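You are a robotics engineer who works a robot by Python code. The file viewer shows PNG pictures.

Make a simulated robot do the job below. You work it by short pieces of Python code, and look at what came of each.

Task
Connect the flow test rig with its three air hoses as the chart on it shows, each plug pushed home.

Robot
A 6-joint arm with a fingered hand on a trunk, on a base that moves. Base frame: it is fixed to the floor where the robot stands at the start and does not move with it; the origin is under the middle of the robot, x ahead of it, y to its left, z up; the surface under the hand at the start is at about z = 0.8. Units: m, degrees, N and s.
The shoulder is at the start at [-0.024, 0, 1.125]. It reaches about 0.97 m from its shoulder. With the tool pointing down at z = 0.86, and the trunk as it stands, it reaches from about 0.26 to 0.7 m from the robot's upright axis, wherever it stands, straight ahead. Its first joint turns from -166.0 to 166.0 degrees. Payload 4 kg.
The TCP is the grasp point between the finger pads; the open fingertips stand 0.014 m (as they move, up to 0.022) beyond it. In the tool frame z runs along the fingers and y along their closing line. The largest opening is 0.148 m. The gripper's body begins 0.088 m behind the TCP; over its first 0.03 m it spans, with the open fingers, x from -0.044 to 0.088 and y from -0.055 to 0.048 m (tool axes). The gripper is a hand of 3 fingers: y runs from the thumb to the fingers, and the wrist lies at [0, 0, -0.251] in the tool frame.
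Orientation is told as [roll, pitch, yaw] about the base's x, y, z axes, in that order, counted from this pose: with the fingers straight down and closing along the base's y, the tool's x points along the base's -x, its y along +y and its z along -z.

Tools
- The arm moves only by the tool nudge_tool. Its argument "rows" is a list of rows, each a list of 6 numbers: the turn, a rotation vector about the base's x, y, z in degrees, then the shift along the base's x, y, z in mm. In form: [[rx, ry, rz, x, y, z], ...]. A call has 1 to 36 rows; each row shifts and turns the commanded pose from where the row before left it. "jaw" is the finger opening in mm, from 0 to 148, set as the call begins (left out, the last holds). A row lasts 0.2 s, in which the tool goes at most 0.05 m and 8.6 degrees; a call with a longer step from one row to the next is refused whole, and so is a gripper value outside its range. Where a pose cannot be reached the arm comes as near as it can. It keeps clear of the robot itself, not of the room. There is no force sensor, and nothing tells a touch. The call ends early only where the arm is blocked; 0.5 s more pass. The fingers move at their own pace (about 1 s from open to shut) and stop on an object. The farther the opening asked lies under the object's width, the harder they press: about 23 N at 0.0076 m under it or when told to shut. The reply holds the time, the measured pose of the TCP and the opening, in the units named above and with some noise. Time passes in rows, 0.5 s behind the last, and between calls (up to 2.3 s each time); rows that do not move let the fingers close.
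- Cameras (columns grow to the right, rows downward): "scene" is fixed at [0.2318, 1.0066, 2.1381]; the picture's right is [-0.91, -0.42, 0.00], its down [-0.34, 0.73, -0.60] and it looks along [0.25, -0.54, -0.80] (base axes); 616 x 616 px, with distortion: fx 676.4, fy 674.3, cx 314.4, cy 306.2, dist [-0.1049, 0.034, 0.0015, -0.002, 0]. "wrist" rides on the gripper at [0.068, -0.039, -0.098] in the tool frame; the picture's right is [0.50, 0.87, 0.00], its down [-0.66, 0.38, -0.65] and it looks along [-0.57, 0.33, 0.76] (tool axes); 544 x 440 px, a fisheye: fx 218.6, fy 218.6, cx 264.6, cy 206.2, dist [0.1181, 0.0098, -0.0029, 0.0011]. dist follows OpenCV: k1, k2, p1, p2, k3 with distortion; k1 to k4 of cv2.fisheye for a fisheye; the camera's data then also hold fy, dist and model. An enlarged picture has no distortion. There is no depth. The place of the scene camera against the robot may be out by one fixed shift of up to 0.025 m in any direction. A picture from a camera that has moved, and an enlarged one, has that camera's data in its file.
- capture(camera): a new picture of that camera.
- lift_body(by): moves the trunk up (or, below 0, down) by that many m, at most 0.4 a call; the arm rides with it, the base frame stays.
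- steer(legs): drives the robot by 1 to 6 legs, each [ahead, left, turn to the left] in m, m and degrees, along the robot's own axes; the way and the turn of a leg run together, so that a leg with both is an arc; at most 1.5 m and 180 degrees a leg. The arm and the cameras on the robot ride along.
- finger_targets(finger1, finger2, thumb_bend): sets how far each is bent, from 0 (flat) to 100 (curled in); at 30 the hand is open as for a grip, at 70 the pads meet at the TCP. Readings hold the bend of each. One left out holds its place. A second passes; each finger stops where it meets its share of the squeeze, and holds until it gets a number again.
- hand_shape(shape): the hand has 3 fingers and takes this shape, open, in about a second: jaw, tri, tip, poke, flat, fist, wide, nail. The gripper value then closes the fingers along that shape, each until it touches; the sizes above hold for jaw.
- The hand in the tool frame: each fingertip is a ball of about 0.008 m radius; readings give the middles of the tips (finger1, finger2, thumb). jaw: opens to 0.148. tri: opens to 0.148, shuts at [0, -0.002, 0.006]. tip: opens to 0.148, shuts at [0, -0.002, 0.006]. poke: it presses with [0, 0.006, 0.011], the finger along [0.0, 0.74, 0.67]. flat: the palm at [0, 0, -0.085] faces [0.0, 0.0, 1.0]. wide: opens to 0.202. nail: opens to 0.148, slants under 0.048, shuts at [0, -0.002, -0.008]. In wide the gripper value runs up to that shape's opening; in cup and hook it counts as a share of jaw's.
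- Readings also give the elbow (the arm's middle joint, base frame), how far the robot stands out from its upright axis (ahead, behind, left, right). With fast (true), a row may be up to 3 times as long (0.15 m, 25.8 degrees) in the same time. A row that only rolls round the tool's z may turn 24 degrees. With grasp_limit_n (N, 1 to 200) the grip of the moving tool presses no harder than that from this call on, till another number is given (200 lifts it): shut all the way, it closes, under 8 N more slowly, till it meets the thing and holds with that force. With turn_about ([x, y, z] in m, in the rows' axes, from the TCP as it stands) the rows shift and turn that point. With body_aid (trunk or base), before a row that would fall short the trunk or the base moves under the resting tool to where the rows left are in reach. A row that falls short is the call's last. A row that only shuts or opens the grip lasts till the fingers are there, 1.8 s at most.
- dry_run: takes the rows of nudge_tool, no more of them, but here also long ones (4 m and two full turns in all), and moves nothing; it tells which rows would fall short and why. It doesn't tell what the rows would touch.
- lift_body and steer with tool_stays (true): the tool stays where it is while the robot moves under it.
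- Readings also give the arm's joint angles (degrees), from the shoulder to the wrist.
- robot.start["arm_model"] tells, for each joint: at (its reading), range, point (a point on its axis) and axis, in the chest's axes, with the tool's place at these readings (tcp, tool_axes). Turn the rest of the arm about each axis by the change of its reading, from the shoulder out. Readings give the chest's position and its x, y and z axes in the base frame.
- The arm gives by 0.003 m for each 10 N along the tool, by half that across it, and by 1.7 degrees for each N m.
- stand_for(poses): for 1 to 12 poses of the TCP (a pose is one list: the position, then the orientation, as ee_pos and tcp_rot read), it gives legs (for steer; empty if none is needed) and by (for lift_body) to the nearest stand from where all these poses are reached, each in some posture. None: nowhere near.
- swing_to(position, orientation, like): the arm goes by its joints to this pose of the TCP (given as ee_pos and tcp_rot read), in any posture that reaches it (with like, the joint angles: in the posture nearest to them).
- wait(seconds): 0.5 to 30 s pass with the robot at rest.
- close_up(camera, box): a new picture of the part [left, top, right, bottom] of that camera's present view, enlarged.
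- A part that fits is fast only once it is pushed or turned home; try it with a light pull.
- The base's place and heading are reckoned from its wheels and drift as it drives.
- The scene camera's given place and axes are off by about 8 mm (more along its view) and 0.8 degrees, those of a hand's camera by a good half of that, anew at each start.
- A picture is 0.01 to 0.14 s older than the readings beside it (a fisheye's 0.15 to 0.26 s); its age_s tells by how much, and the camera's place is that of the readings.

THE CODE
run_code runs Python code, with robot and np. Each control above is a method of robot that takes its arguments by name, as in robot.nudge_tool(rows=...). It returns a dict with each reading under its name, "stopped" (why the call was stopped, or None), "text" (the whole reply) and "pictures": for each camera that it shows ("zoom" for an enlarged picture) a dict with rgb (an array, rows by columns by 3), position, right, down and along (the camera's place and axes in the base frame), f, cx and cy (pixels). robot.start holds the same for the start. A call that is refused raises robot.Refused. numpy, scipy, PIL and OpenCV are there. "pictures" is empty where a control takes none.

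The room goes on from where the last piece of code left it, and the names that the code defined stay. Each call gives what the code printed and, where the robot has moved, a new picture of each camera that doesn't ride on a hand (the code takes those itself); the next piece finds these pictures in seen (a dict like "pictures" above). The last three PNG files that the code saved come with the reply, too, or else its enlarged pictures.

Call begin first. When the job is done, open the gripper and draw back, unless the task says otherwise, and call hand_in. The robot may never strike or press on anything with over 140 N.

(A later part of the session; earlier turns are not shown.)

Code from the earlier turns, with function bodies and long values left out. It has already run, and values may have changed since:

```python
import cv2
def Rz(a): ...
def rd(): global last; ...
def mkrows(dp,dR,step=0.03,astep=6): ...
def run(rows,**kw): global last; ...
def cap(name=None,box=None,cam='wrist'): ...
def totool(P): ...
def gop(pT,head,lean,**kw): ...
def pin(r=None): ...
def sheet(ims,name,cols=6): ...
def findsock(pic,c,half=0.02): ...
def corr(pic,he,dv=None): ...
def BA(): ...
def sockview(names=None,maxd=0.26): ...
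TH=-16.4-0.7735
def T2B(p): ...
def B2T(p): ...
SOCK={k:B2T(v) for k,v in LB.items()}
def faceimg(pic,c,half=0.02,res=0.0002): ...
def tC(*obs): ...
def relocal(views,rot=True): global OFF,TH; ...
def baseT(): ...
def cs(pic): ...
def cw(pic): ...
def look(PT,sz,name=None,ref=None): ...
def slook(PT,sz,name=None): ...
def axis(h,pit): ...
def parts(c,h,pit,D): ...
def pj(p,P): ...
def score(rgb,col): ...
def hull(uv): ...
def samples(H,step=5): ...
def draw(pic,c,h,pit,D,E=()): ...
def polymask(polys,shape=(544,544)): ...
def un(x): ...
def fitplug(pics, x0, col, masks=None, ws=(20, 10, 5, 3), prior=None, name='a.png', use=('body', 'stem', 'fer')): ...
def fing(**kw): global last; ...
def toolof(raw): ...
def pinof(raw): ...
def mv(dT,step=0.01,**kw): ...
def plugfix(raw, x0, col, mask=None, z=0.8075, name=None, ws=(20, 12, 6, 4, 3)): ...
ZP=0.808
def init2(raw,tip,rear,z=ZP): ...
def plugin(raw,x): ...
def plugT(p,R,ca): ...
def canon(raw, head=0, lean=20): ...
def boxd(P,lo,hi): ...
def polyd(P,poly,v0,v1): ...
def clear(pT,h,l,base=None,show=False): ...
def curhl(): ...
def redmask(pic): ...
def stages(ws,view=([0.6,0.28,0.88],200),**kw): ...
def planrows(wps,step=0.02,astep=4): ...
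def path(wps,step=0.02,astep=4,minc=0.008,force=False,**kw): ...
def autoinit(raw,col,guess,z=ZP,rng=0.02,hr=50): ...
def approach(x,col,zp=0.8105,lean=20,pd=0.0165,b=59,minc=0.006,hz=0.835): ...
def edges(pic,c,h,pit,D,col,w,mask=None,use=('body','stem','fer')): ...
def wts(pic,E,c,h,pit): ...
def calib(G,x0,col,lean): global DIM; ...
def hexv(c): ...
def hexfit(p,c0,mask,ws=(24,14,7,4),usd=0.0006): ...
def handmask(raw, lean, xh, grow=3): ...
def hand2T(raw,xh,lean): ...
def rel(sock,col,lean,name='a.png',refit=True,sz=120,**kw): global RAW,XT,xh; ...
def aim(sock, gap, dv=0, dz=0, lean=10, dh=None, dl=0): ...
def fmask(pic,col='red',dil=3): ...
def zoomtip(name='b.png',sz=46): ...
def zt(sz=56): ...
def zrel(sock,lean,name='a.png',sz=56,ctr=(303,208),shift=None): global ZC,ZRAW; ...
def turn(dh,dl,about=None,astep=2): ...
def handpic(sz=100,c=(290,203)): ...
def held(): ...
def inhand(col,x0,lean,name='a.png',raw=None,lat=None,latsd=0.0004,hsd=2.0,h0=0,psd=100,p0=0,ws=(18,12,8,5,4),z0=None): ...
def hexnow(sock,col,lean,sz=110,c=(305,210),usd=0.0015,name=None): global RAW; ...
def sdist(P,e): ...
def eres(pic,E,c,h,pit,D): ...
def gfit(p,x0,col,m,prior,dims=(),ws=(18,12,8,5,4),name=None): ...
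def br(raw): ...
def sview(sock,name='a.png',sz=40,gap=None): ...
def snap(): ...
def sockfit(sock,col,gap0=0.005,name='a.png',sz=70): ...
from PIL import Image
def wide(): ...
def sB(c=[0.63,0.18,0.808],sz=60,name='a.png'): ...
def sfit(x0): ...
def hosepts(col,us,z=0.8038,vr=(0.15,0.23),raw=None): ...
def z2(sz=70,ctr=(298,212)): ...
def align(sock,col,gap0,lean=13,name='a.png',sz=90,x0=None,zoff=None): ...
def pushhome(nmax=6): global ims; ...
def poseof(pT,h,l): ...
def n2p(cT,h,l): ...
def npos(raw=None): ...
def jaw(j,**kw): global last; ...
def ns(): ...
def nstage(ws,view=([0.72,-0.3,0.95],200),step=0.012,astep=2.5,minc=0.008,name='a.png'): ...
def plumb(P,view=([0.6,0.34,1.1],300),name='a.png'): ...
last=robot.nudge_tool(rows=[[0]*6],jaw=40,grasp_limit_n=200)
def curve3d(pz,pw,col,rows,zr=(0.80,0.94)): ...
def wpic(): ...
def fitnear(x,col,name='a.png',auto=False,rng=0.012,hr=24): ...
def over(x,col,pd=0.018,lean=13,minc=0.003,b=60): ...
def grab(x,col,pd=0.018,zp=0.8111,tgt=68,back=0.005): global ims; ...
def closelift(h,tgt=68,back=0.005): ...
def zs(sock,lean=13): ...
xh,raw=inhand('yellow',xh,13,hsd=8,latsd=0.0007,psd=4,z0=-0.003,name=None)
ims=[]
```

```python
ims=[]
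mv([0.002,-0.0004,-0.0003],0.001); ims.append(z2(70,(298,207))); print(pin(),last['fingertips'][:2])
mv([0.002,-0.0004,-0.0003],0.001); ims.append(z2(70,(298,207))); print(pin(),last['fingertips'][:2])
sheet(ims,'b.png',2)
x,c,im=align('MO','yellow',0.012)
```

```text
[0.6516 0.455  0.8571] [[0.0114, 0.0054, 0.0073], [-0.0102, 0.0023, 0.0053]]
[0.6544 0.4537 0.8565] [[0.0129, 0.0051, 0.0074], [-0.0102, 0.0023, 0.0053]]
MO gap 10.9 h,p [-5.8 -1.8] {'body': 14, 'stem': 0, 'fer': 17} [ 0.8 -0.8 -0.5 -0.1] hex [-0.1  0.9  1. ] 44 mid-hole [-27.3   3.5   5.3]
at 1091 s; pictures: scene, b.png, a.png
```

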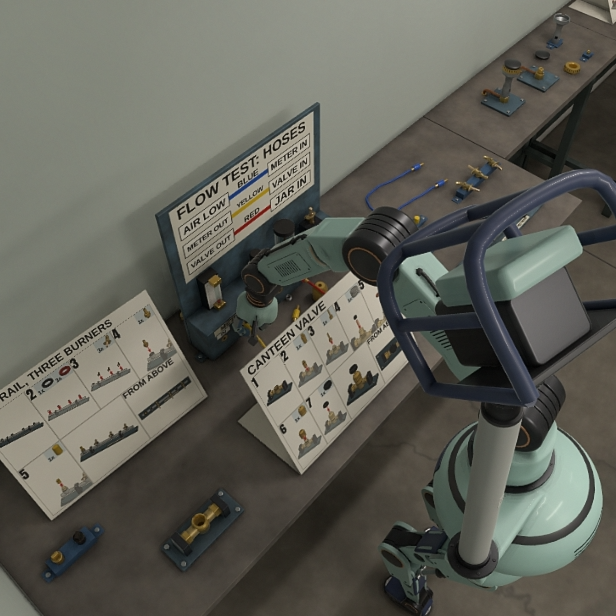

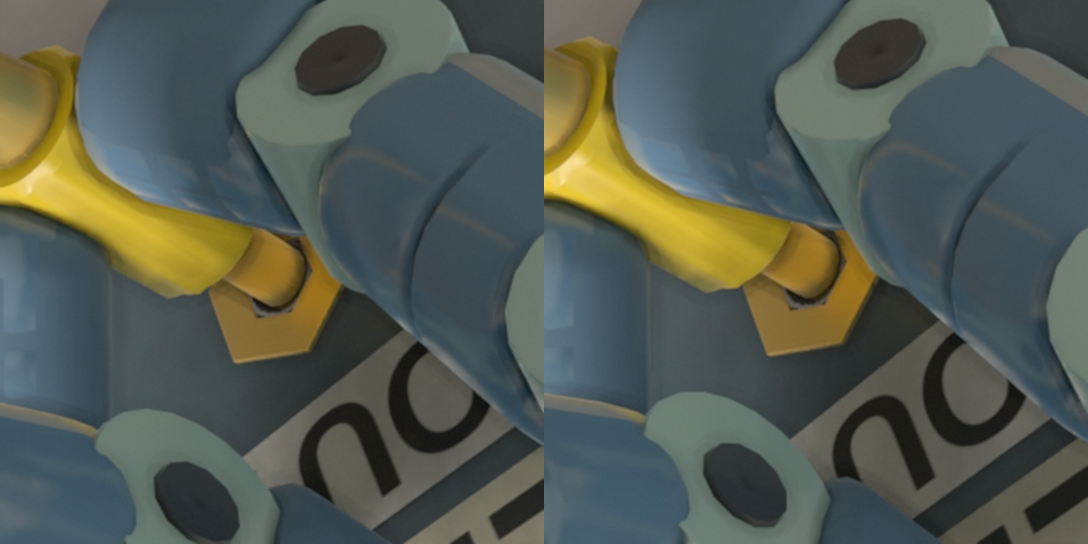

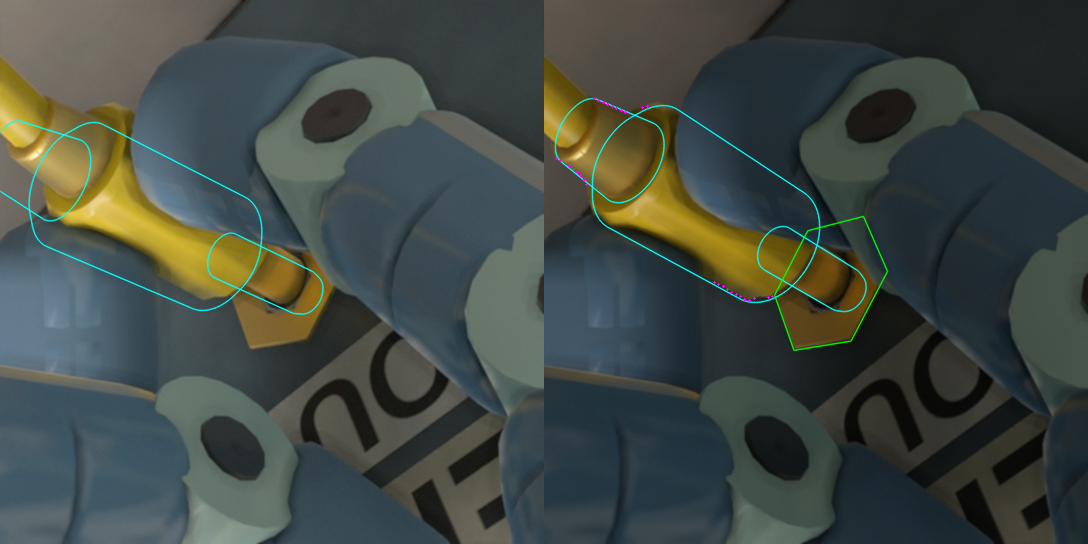

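```python
ims=[]
mv([0.0003,-0.003,-0.0008],0.001); print(pin(),last['fingertips'][:2]); x,c,im=align('MO','yellow',0.011,name=None); ims.append(im[:,:544])
g=c[0]-x[0]
def pushstep(sock,col,s=0.002):
    global x,c,g
    mv([s,float(np.clip(np.radians(x[3])*0.022,-0.0015,0.0015)),float(np.clip(np.radians(x[4])*0.012,-0.0007,0.0007))],0.001); print(pin(),last['fingertips'][:2]); x,c,im=align(sock,col,g-0.001,name=None); ims.append(im[:,:544]); g=c[0]-x[0]
pushstep('MO','yellow')
turn(-4,2,about=[0,0.008,0.010]); x,c,im=align('MO','yellow',g,name=None); ims.append(im[:,:544]); g=c[0]-x[0]
sheet(ims,'a.png',3); clear(pin(),*curhl(),show=True)
```

```text
[0.6531 0.4514 0.8568] [[0.0129, 0.0051, 0.0074], [-0.009, 0.003, 0.0055]]
MO gap 9.0 h,p [1.2 1.1] {'body': 12, 'stem': 0, 'fer': 17} [ 0.5 -0.2 -0.8  0.1] hex [-0.1  0.4  0.9] 35 mid-hole [-26.6   0.3   4.5]
[0.6569 0.451  0.8566] [[0.0125, 0.0035, 0.0065], [-0.0097, 0.0002, 0.0049]]
MO gap 8.8 h,p [-1.2 -1.3] {'body': 12, 'stem': 1, 'fer': 14} [ 0.4 -0.7  0.2 -0.1] hex [-0.  -0.2  0.8] 29 mid-hole [-27.    0.5   5.3]
MO gap 9.5 h,p [-1.4  1.7] {'body': 20, 'stem': 0, 'fer': 10} [ 0.6 -0.6 -0.2  0.1] hex [-0.1  0.6  0.6] 29 mid-hole [-26.7   1.1   4.5]
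reach 0.555 [(np.float64(0.004), 'k2', 'block'), (np.float64(0.005), 'tt', 'block'), (np.float64(0.011), 'k1', 'block')]
at 1095 s; pictures: scene, a.png
```

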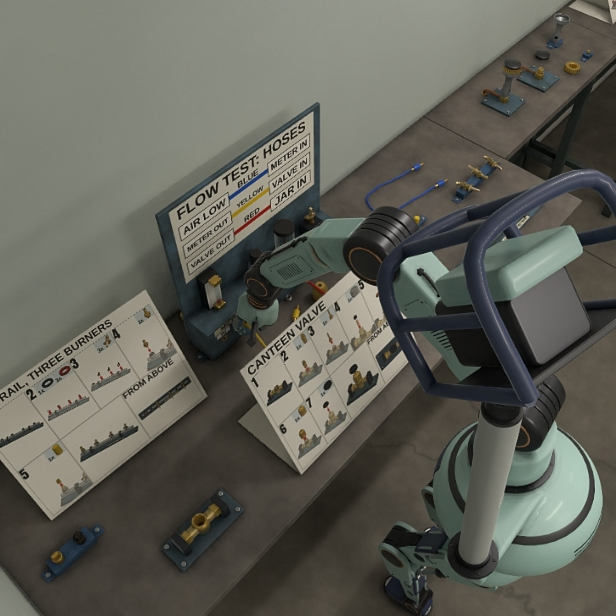

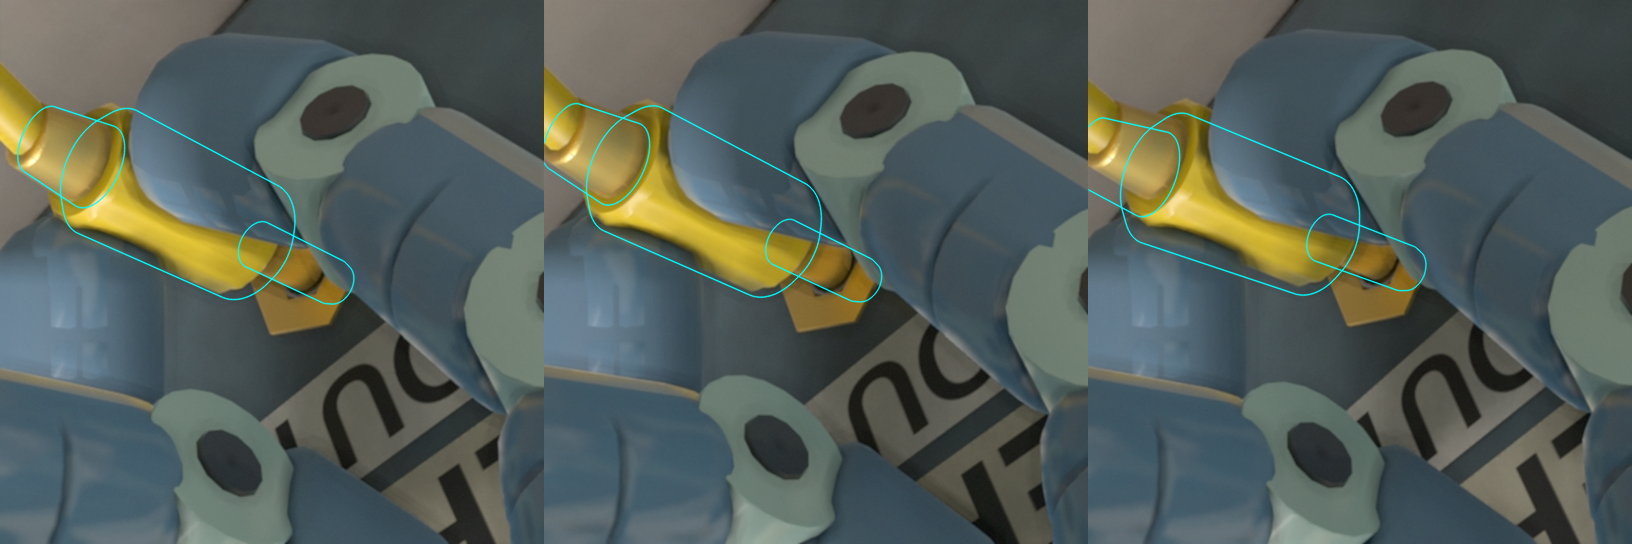

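```python
ims=[]
mv([0.0,-0.0008,0.0008],0.001); x,c,im=align('MO','yellow',0.010,name=None); ims.append(im[:,:544]); g=c[0]-x[0]; print(pin(),last['fingertips'][:2])
turn(-3,4,about=[0,0.006,0.011]); x,c,im=align('MO','yellow',g,name=None); ims.append(im[:,:544]); g=c[0]-x[0]; print(pin(),last['fingertips'][:2])
pushstep('MO','yellow',0.0015)
sheet(ims,'a.png',3); clear(pin(),*curhl(),show=True)
```

```text
MO gap 8.7 h,p [-1.1 -1.1] {'body': 16, 'stem': 0, 'fer': 16} [ 0.4 -0.5 -0.5 -0.1] hex [-0.2 -1.   0.3] 30 mid-hole [-26.4   1.1   6.6]
[0.6568 0.4529 0.8578] [[0.0125, 0.0035, 0.0065], [-0.0093, 0.0021, 0.0046]]
MO gap 9.6 h,p [-1.3  0. ] {'body': 23, 'stem': 0, 'fer': 14} [ 0.4 -0.7 -0.3  0. ] hex [ 0.  -0.9  0.8] 24 mid-hole [-26.9   1.    6.1]
[0.6545 0.4507 0.8575] [[0.0125, 0.0035, 0.0065], [-0.0093, 0.0021, 0.0046]]
[0.6549 0.4505 0.8574] [[0.0125, 0.0035, 0.0065], [-0.0093, 0.0021, 0.0046]]
MO gap 9.5 h,p [-1.   0.3] {'body': 23, 'stem': 0, 'fer': 14} [ 0.5 -0.8 -0.2  0. ] hex [ 0.  -0.8  0.8] 24 mid-hole [-26.5   0.8   6. ]
reach 0.537 [(np.float64(0.011), 'tt', 'block'), (np.float64(0.012), 'k2', 'block'), (np.float64(0.014), 'k1', 'block')]
at 1099 s; pictures: scene, a.png
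```

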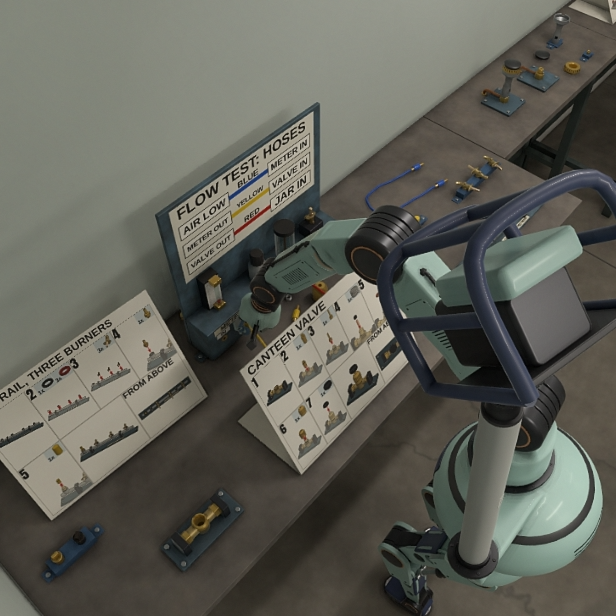

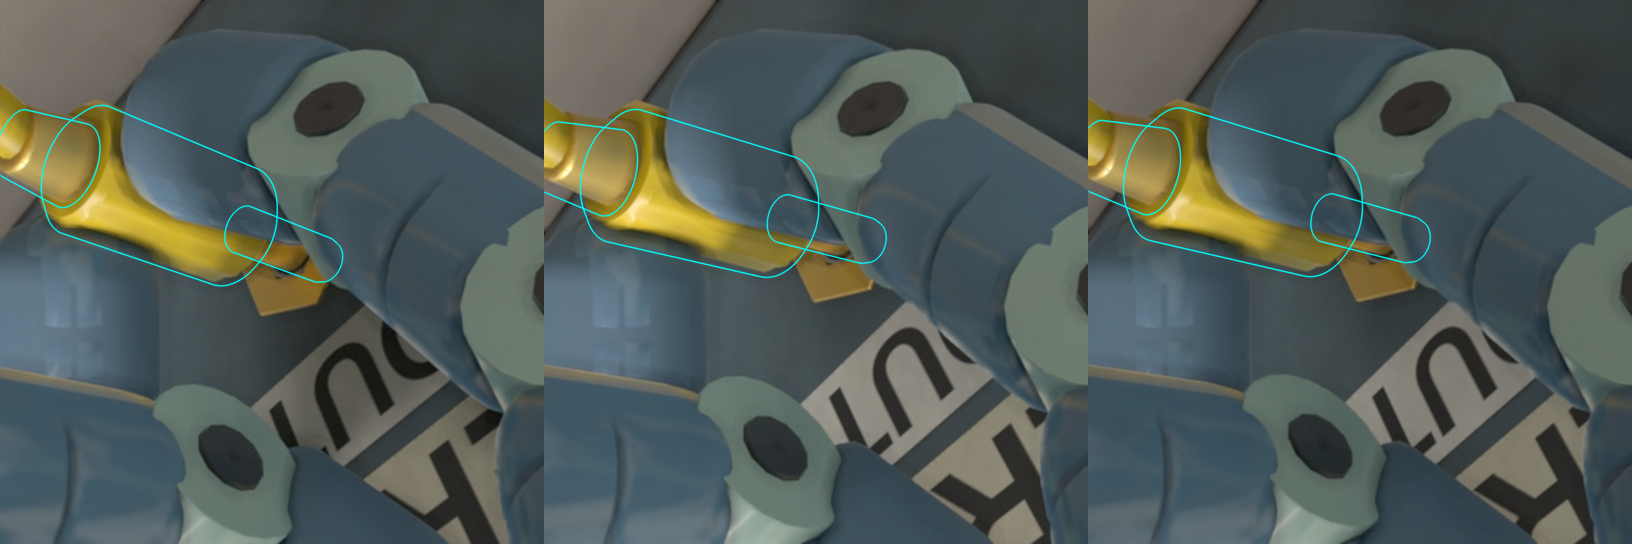

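```python
ims=[]
for i in range(3):
    pushstep('MO','yellow',0.002)
    if abs(x[3])>5 or abs(x[4])>6 or not held(): break
sheet(ims,'a.png',3); clear(pin(),*curhl(),show=True)
```

```text
[0.6571 0.4498 0.8575] [[0.0125, 0.0021, 0.0066], [-0.01, 0.0006, 0.0049]]
MO gap 9.3 h,p [0.8 0.8] {'body': 24, 'stem': 0, 'fer': 8} [ 0.3 -0.5 -0.1  0.1] hex [0.2 0.7 1.3] 24 mid-hole [-26.1  -0.1   5.3]
[0.6599 0.4508 0.8584] [[0.0125, 0.0021, 0.0066], [-0.01, 0.0006, 0.0049]]
MO gap 6.2 h,p [ 0.6 -0. ] {'body': 22, 'stem': 0, 'fer': 9} [ 0.3 -0.4 -0.1 -0. ] hex [-0.  -0.3  0.5] 26 mid-hole [-23.2  -0.1   5.8]
[0.6615 0.4517 0.8571] [[0.0125, 0.0029, 0.0073], [-0.01, 0.0006, 0.0049]]
MO gap 6.5 h,p [-2.4 -3.1] {'body': 23, 'stem': 0, 'fer': 6} [ 0.3 -0.3 -0.1 -0.2] hex [-0.1 -0.5  0.6] 24 mid-hole [-21.6   1.1   6.4]
reach 0.545 [(np.float64(0.004), 'tt', 'block'), (np.float64(0.005), 'k2', 'block'), (np.float64(0.007), 'k1', 'block')]
at 1103 s; pictures: scene, a.png
```

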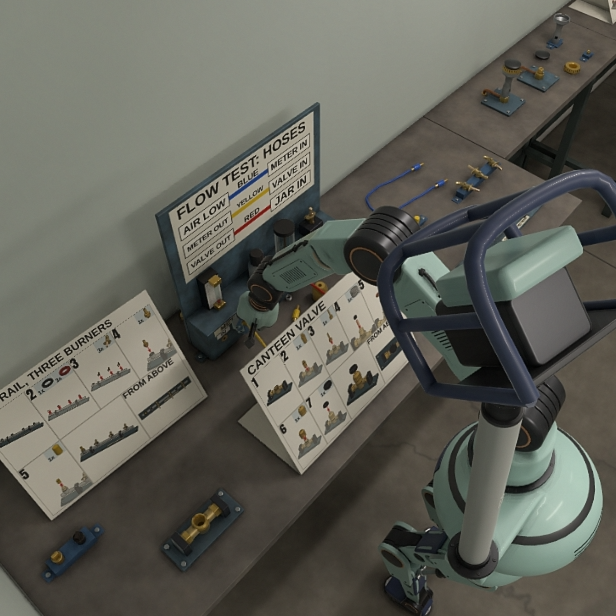

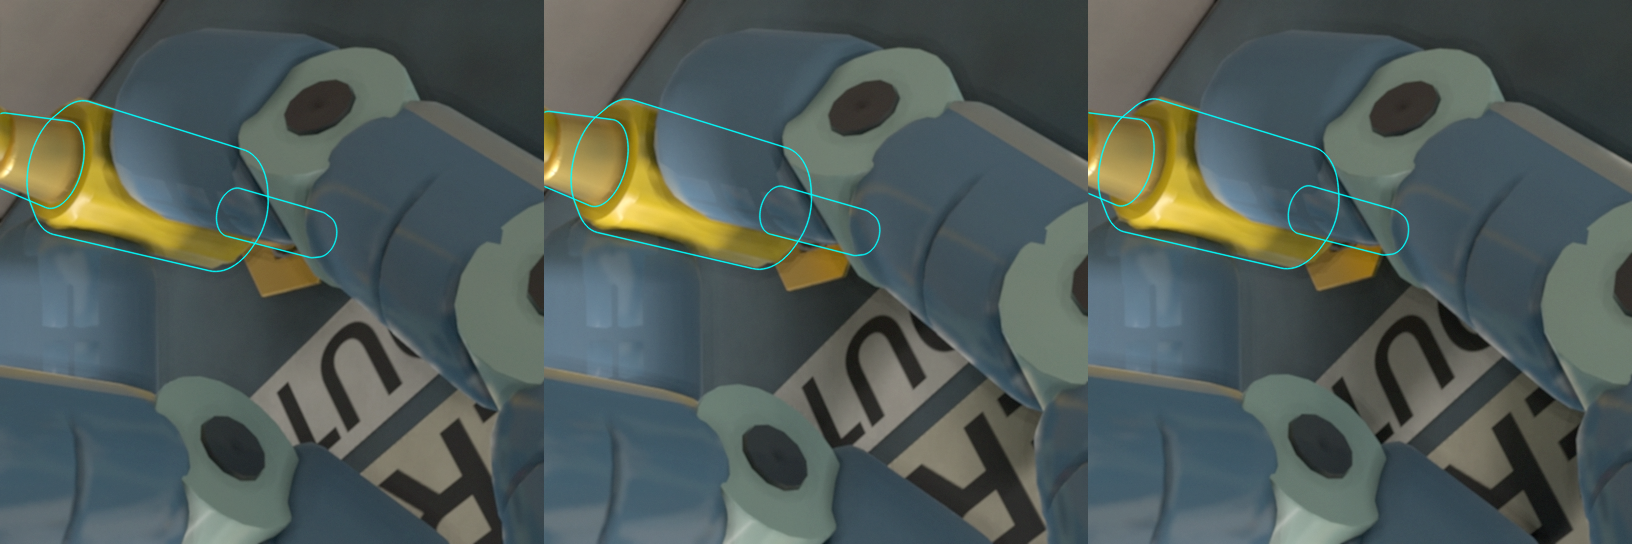

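```python
def regrip(sock,col,u=0.644):
    global x,c
    mv([-0.002,0,0],0.001)
    fing(finger1=64,finger2=64)
    mv([-0.002,0,0],0.002)
    fing(finger1=61,finger2=61)
    path([[u,SOCK[sock][1],0.8505,0,15]],step=0.004,astep=2,minc=0.002)
    gop([u,SOCK[sock][1],0.850],0,15,step=0.002)
    x,c=sockfit(sock,col,0.005,sz=100); G=handpic(); print(pin(),pinof(G))
regrip('MO','yellow')
```

```text
fing [64.0, 64.0, 100.0] [[0.0172, 0.0106, 0.0063], [-0.0167, 0.0092, 0.0058]] None
fing [61.0, 61.0, 100.0] [[0.0224, 0.0123, 0.0055], [-0.0215, 0.0116, 0.0061]] None
path rows 5 min clear (np.float64(0.009), 'tt', 'block') [ 0.6559  0.4516  0.8564  1.2449 18.2   ] max reach 0.544
at [0.6447 0.4502 0.8499] [-0.1 15.1] [-6.9, 40.5, 0.0, 94.8, -8.1, 22.5, 14.7] [[0.0224, 0.0123, 0.0055], [-0.0215, 0.0116, 0.0061]]
MO gap mm 7.3 h,p [-5.5 -5.5] {'body': 51, 'stem': 7, 'fer': 11} [-0.4 -0.4 -1.8 -1.8] hex [-0.3  0.8  0.9] 41
[0.6428 0.4513 0.85  ] [0.6433 0.4517 0.8495]
at 1111 s; pictures: scene, a.png
```

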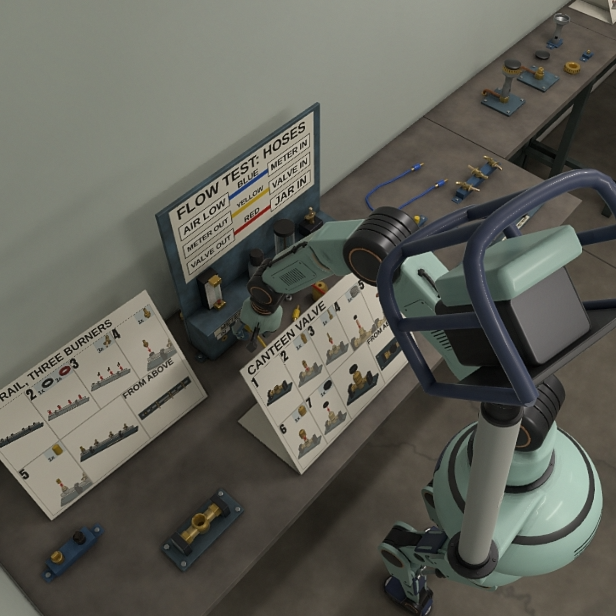

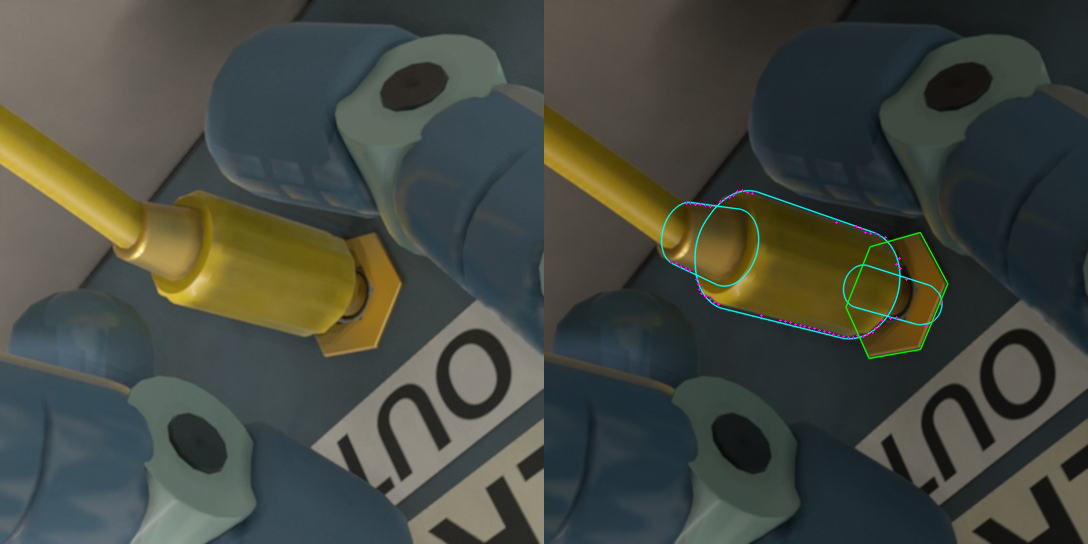

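```python
def homepush(n=10,umax=0.6625):
    global ims
    ims=[]
    for i in range(n):
        mv([0.002,0,0],0.002); snap()
        f=np.array(last['fingertips'])
        if f[0,0]-f[1,0]>0.0235 or last['stopped']: print('spread'); break
        if pin()[0]>umax-0.002 or clear(pin(),*curhl())[0]<0.002: print('close'); break
    sheet(ims[-6:],'a.png',3)
fing(finger1=64,finger2=64)
fing(finger1=70,finger2=70); rd()
homepush(10)
```

```text
fing [64.0, 64.0, 100.0] [[0.0168, 0.0107, 0.0054], [-0.0154, 0.0102, 0.0054]] None
fing [68.0, 68.0, 100.0] [[0.0097, 0.0048, 0.007], [-0.01, 0.0035, 0.0082]] None
[0.6452 0.452  0.85  ] [-0.1 14.7] [[0.0093, 0.0028, 0.007], [-0.0103, 0.003, 0.0074]]
[0.6475 0.452  0.8511] [-0.1 14.7] [[0.0087, 0.0022, 0.0068], [-0.0101, 0.0023, 0.007]]
[0.6472 0.4525 0.8509] [-0.1 14.6] [[0.009, 0.0002, 0.0071], [-0.0097, 0.001, 0.0069]]
[0.6498 0.4522 0.8498] [-0.  14.5] [[0.0086, -0.0004, 0.0061], [-0.0106, 0.0003, 0.0069]]
[0.6489 0.4534 0.8504] [-0.1 14.3] [[0.0114, 0.0043, 0.0058], [-0.0089, 0.0036, 0.0069]]
[0.6523 0.4522 0.8508] [-0.2 14.5] [[0.0096, 0.001, 0.0069], [-0.0101, 0.0008, 0.0065]]
[0.6537 0.4515 0.8497] [-0.2 14.4] [[0.0096, 0.001, 0.0069], [-0.0087, 0.0008, 0.0061]]
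[0.6542 0.4527 0.8482] [-0.1 14.4] [[0.0094, 0.0011, 0.0054], [-0.0094, 0.001, 0.0045]]
[0.6564 0.4509 0.851 ] [-0.1 14.4] [[0.0101, 0.0019, 0.0069], [-0.0088, 0.0036, 0.0075]]
[0.6578 0.4518 0.8512] [-0.1 14.4] [[0.0081, 0.0021, 0.0064], [-0.0094, 0.0027, 0.0058]]
at 1124 s; pictures: scene, a.png
```

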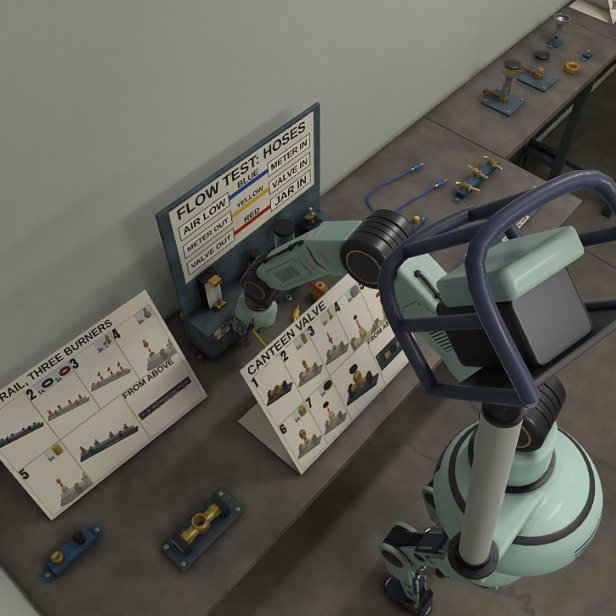

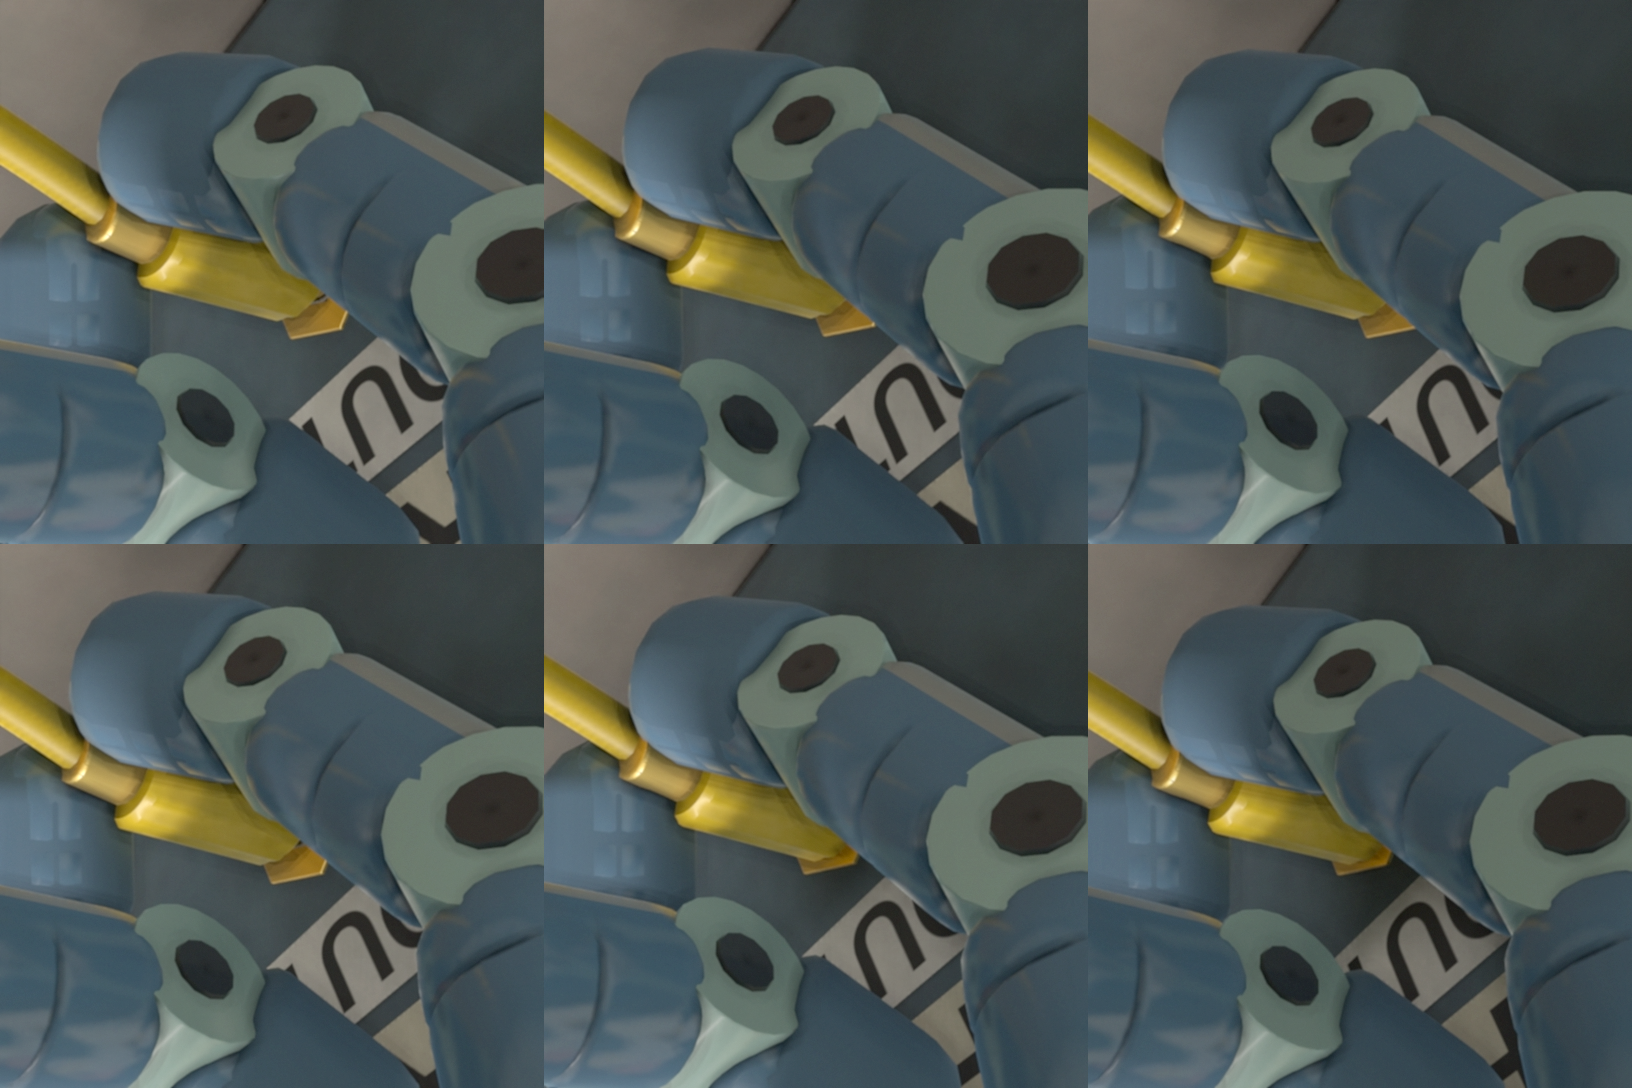

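```python
homepush(2)
def pulltest(sock,col):
    global ims,x,c
    ims=ims[-1:]
    mv([-0.010,0,0],0.003); 
    mv([-0.005,0,0],0.002); snap()
    mv([-0.003,0,0],0.002); snap()
    fing(finger1=60,finger2=60); rd()
    sheet(ims,'b.png',3)
    x,c=sockfit(sock,col,0.0,sz=100)
pulltest('MO','yellow')
```

```text
[0.6583 0.4518 0.8509] [-0.1 14.2] [[0.009, 0.001, 0.005], [-0.0085, 0.0009, 0.0059]]
[0.6603 0.4519 0.8507] [-0.1 14.2] [[0.0098, -0.0013, 0.0057], [-0.0092, -0.0012, 0.0067]]
close
[0.6519 0.4511 0.8506] [-0.1 14.7] [[0.0097, 0.0069, 0.007], [-0.0081, 0.0067, 0.0069]]
[0.6491 0.451  0.8501] [-0.  14.7] [[0.0093, 0.0079, 0.0068], [-0.0086, 0.0083, 0.0061]]
fing [60.0, 60.0, 100.0] [[0.0218, 0.0132, 0.0069], [-0.022, 0.0144, 0.0067]] None
MO gap mm -2.6 h,p [1.7 1.8] {'body': 53, 'stem': 0, 'fer': 14} [-0.1  0.4  0.6  0.6] hex [ 0.1 -0.7  1.7] 33
at 1132 s; pictures: scene, b.png, a.png
```

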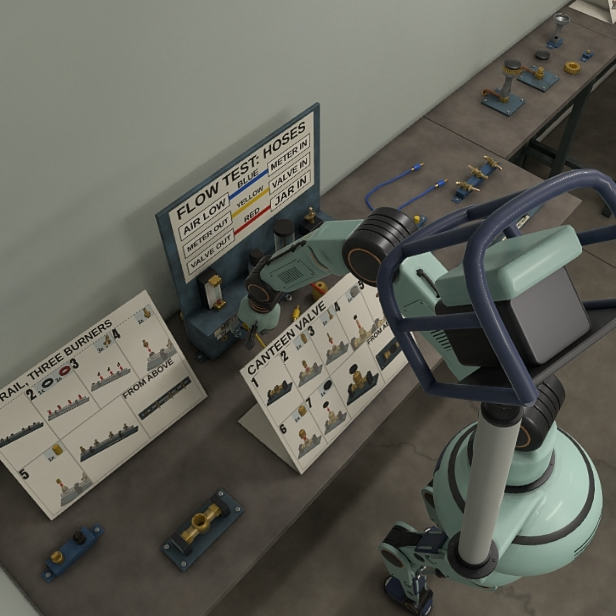

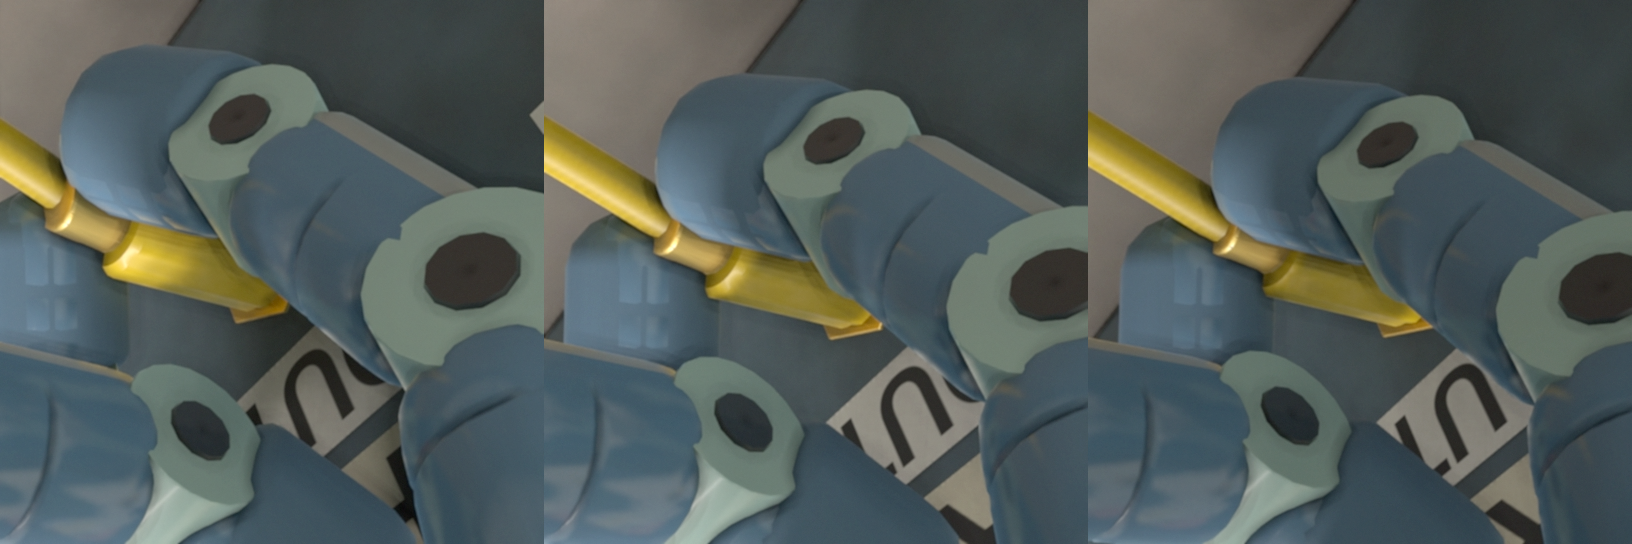

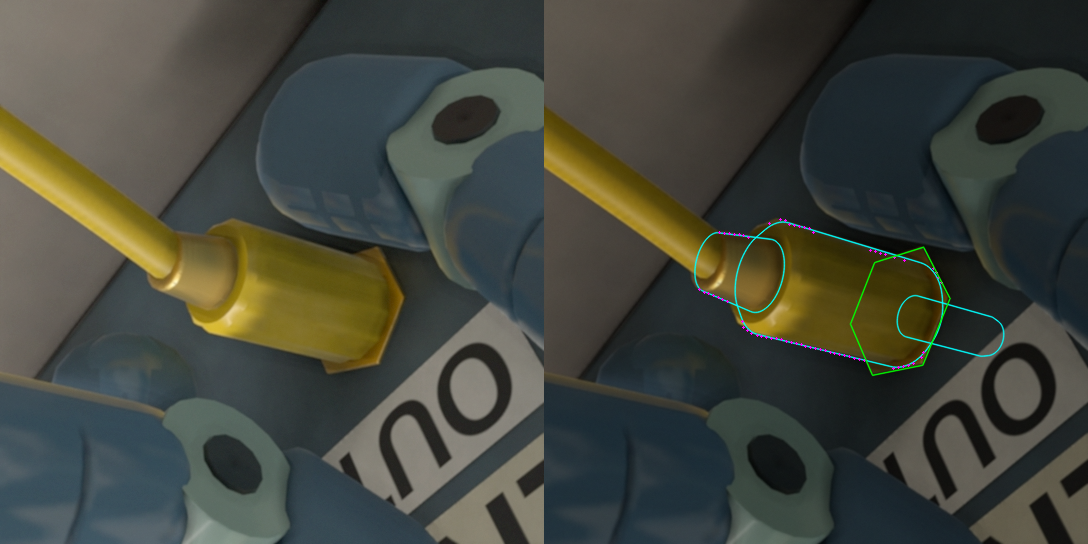

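```python
ok=path([[0.645,0.451,0.875,0,13],[0.615,0.42,0.895,-10,7],[0.595,0.32,0.885,-30,3]],step=0.012,minc=0.004)
fing(finger1=57,finger2=57)
w=cap(); Image.fromarray(br(w)).resize((1088,880)).save('w.png')
raw=look([0.63,0.32,0.808],130)
x0=autoinit(raw,'yellow',np.array([0.635,0.315,0.808,-50,0]),rng=0.025); xY2=plugfix(raw,x0,'yellow',fmask(raw,'yellow'),ZP,name='a.png')
```

```text
path rows 15 min clear (np.float64(0.014), 'tt', 'block') [ 0.6469  0.4515  0.8634 -0.0219 13.85  ] max reach 0.553
at [0.596  0.3222 0.8852] [-29.8   3.2] [5.8, 36.1, 0.0, 93.8, -1.0, 39.8, 25.7] [[0.0218, 0.0132, 0.0069], [-0.0224, 0.0131, 0.0061]]
fing [56.0, 56.0, 100.0] [[0.0285, 0.0171, 0.0061], [-0.0287, 0.0173, 0.006]] None
plug [0.6287 0.317  0.808 ] -60.161007858447505 n 67 med 0.4763277502954679 mean 0.19025725327900578
at 1137 s; pictures: scene, w.png, a.png
```

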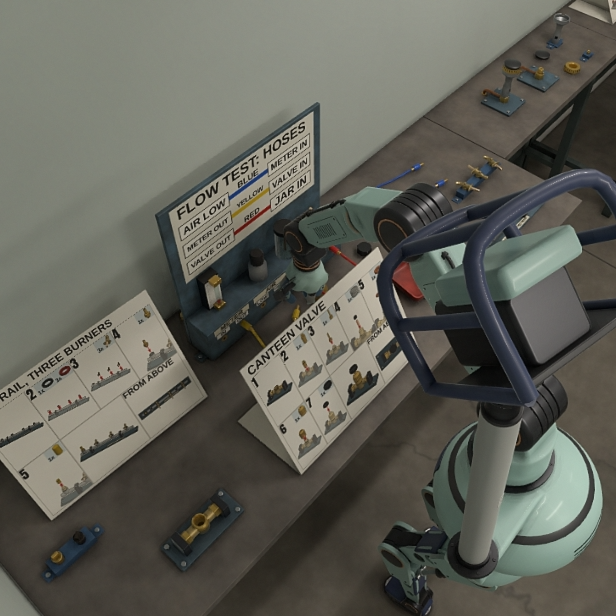

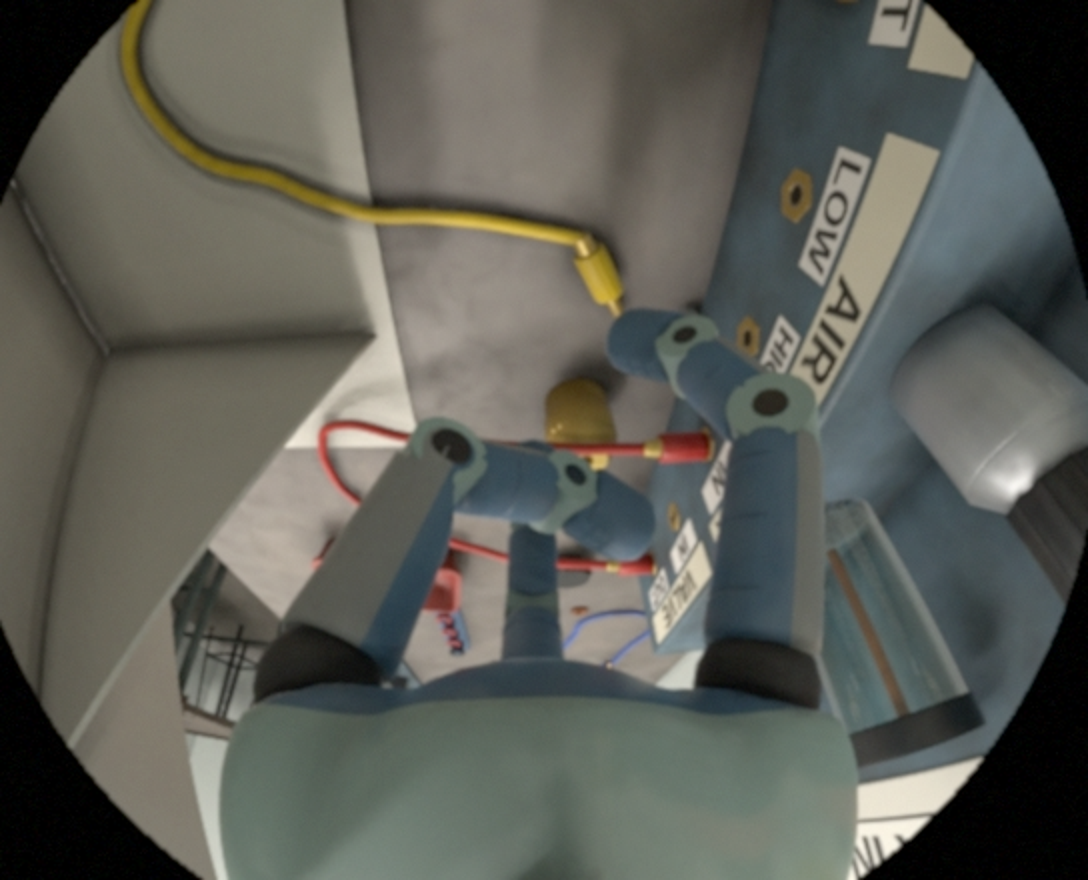

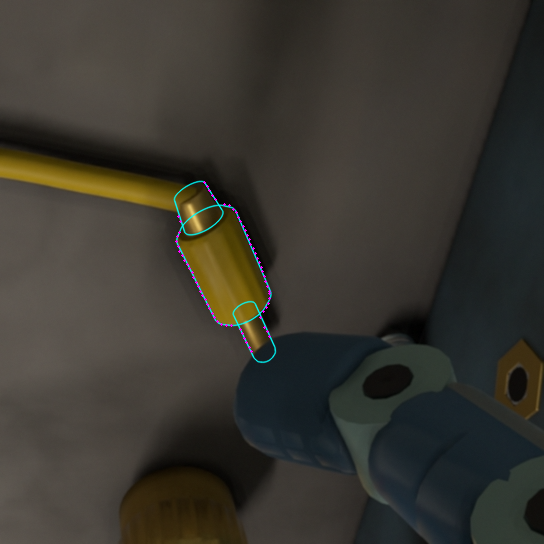

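```python
xY2=over(xY2,'yellow',minc=0.004)
```

```text
fing [60.0, 60.0, 100.0] [[0.0232, 0.0133, 0.0062], [-0.0232, 0.0129, 0.006]] None
reach 0.56 [(np.float64(0.009), 'k1', 'block'), (np.float64(0.011), 'cam', 'block'), (np.float64(0.017), 'cam', 'items')]
path rows 11 min clear (np.float64(0.009), 'k1', 'block') [  0.6197   0.3326   0.85   -60.161   13.    ] max reach 0.559
at [0.6189 0.3315 0.8247] [-60.2  12.9] [-0.3, 44.4, 0.0, 91.2, -21.5, 32.5, 79.1] [[0.0232, 0.0133, 0.0062], [-0.0232, 0.0129, 0.006]]
plug [0.6298 0.3169 0.808 ] -59.49512747970747 n 110 med 0.6472416945639452 mean 0.002304061750388296
at 1141 s; pictures: scene, a.png
```

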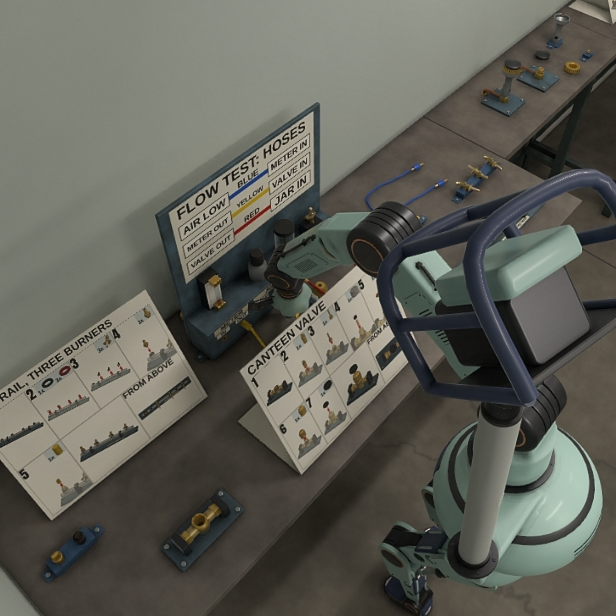

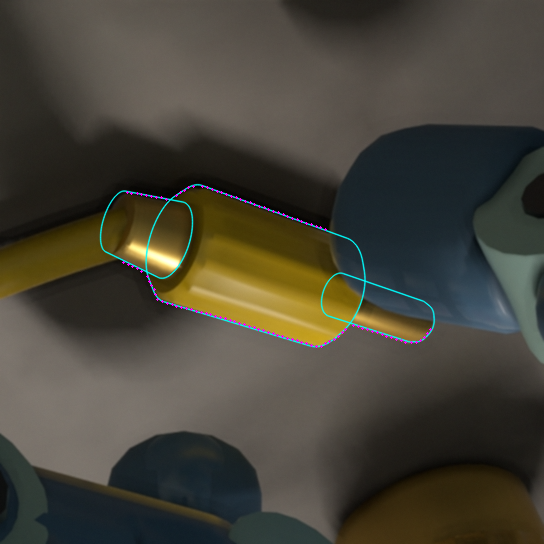

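```python
xY2=grab(xY2,'yellow',pd=0.0185,zp=0.8105)
if xY2 is not None: closelift(xY2[3],back=0.0)
```

```text
fing [61.0, 61.0, 100.0] [[0.0224, 0.0117, 0.006], [-0.0208, 0.0116, 0.0055]] None
plug [0.6293 0.316  0.808 ] -59.38351268765201 n 101 med 0.7737227159637996 mean -0.2991927301879971
[ 0.0004  0.0016 -0.0096]
plug [0.6299 0.3161 0.808 ] -59.780551783075026 n 122 med 0.6011403619775137 mean -0.08923417384338991
[-0.      0.0004 -0.0029]
plug [0.6306 0.3181 0.808 ] -59.54802779829045 n 116 med 0.5258824713341497 mean -0.25535917982193135
res [-0.0005  0.0009 -0.0018] free [-0.0008 -0.     -0.0028]
[0.6201 0.333  0.8107] [-59.3  12.8] [[0.0224, 0.0117, 0.006], [-0.0208, 0.0116, 0.0055]]
fing [64.0, 64.0, 100.0] [[0.0174, 0.0089, 0.0063], [-0.0159, 0.0082, 0.0063]] None
fing [67.0, 67.0, 100.0] [[0.0118, 0.0053, 0.007], [-0.0126, 0.0052, 0.0075]] None
[0.6204 0.3313 0.8121] [-59.4  12.9] [[0.0129, 0.0045, 0.0061], [-0.0126, 0.0052, 0.0075]]
[0.6203 0.3328 0.816 ] [-59.2  12.8] [[0.0126, 0.004, 0.0061], [-0.0126, 0.0052, 0.0075]]
[0.6187 0.3321 0.8288] [-59.4  12.9] [[0.0126, 0.004, 0.0061], [-0.0126, 0.0052, 0.0075]]
at 1150 s; pictures: scene, a.png
```

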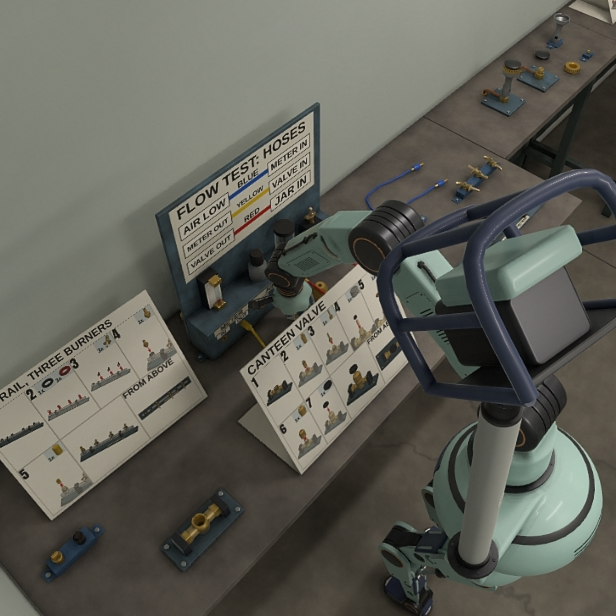

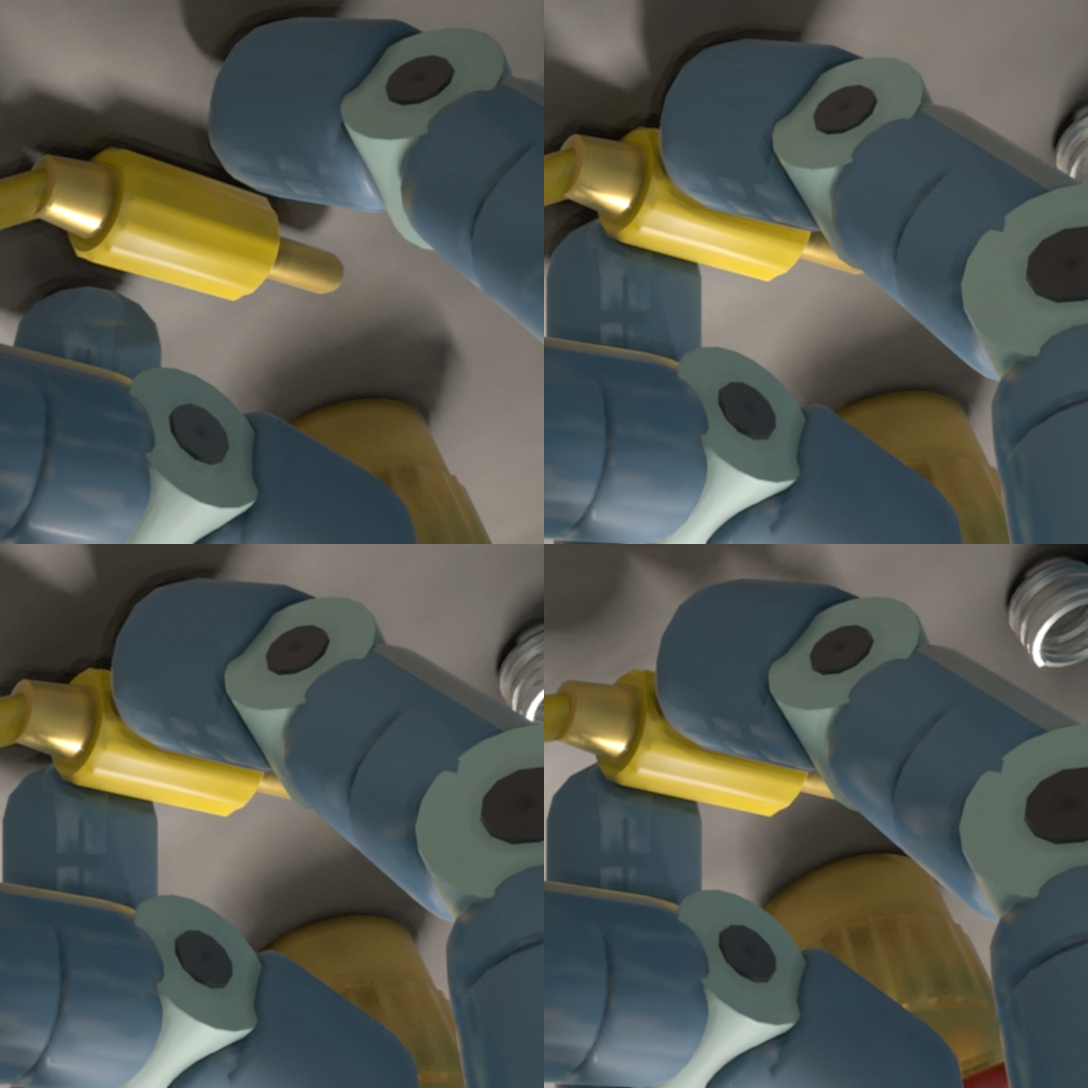

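```python
ims=[];sc_=[]
for q in [[[0.615,0.33,0.86,-45,12],[0.615,0.31,0.886,-25,11]],[[0.62,0.245,0.888,-10,11]],[[0.63,0.192,0.883,0,13],[0.634,0.1914,0.862,0,13]]]:
    ok=path(q,step=0.008,astep=3,minc=0.004); ims.append(cv2.resize(br(handpic(100,(300,208))),(600,600))); sc_.append(wpic())
    if not ok or last['fingertips'][0][0]-last['fingertips'][1][0]<0.021: print('ABORT'); break
sheet(ims+sc_,'a.png',len(ims))
```

```text
path rows 12 min clear (np.float64(0.012), 'k1', 'block') [  0.618    0.3317   0.8351 -56.5551  12.7201] max reach 0.553
at [0.6145 0.3108 0.8874] [-25.   10.9] [5.6, 34.8, 0.0, 97.1, -5.7, 30.3, 25.1] [[0.0126, 0.004, 0.0061], [-0.011, 0.0046, 0.0066]]
path rows 9 min clear (np.float64(0.037), 'k1', 'block') [  0.6151   0.3035   0.8875 -23.3723  10.9112] max reach 0.547
at [0.6218 0.2453 0.8875] [-9.8 11.4] [14.0, 36.7, 0.0, 93.9, 4.7, 30.8, -6.8] [[0.0126, 0.004, 0.0061], [-0.011, 0.0046, 0.0066]]
path rows 10 min clear (np.float64(0.027), 'tt', 'block') [ 0.634   0.1914  0.862   0.     13.    ] max reach 0.569
at [0.6326 0.1912 0.8646] [-0.  12.6] [20.1, 41.9, 0.0, 88.6, 12.7, 30.9, -29.0] [[0.0126, 0.004, 0.0061], [-0.0116, 0.0059, 0.0067]]
at 1160 s; pictures: scene, a.png
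```

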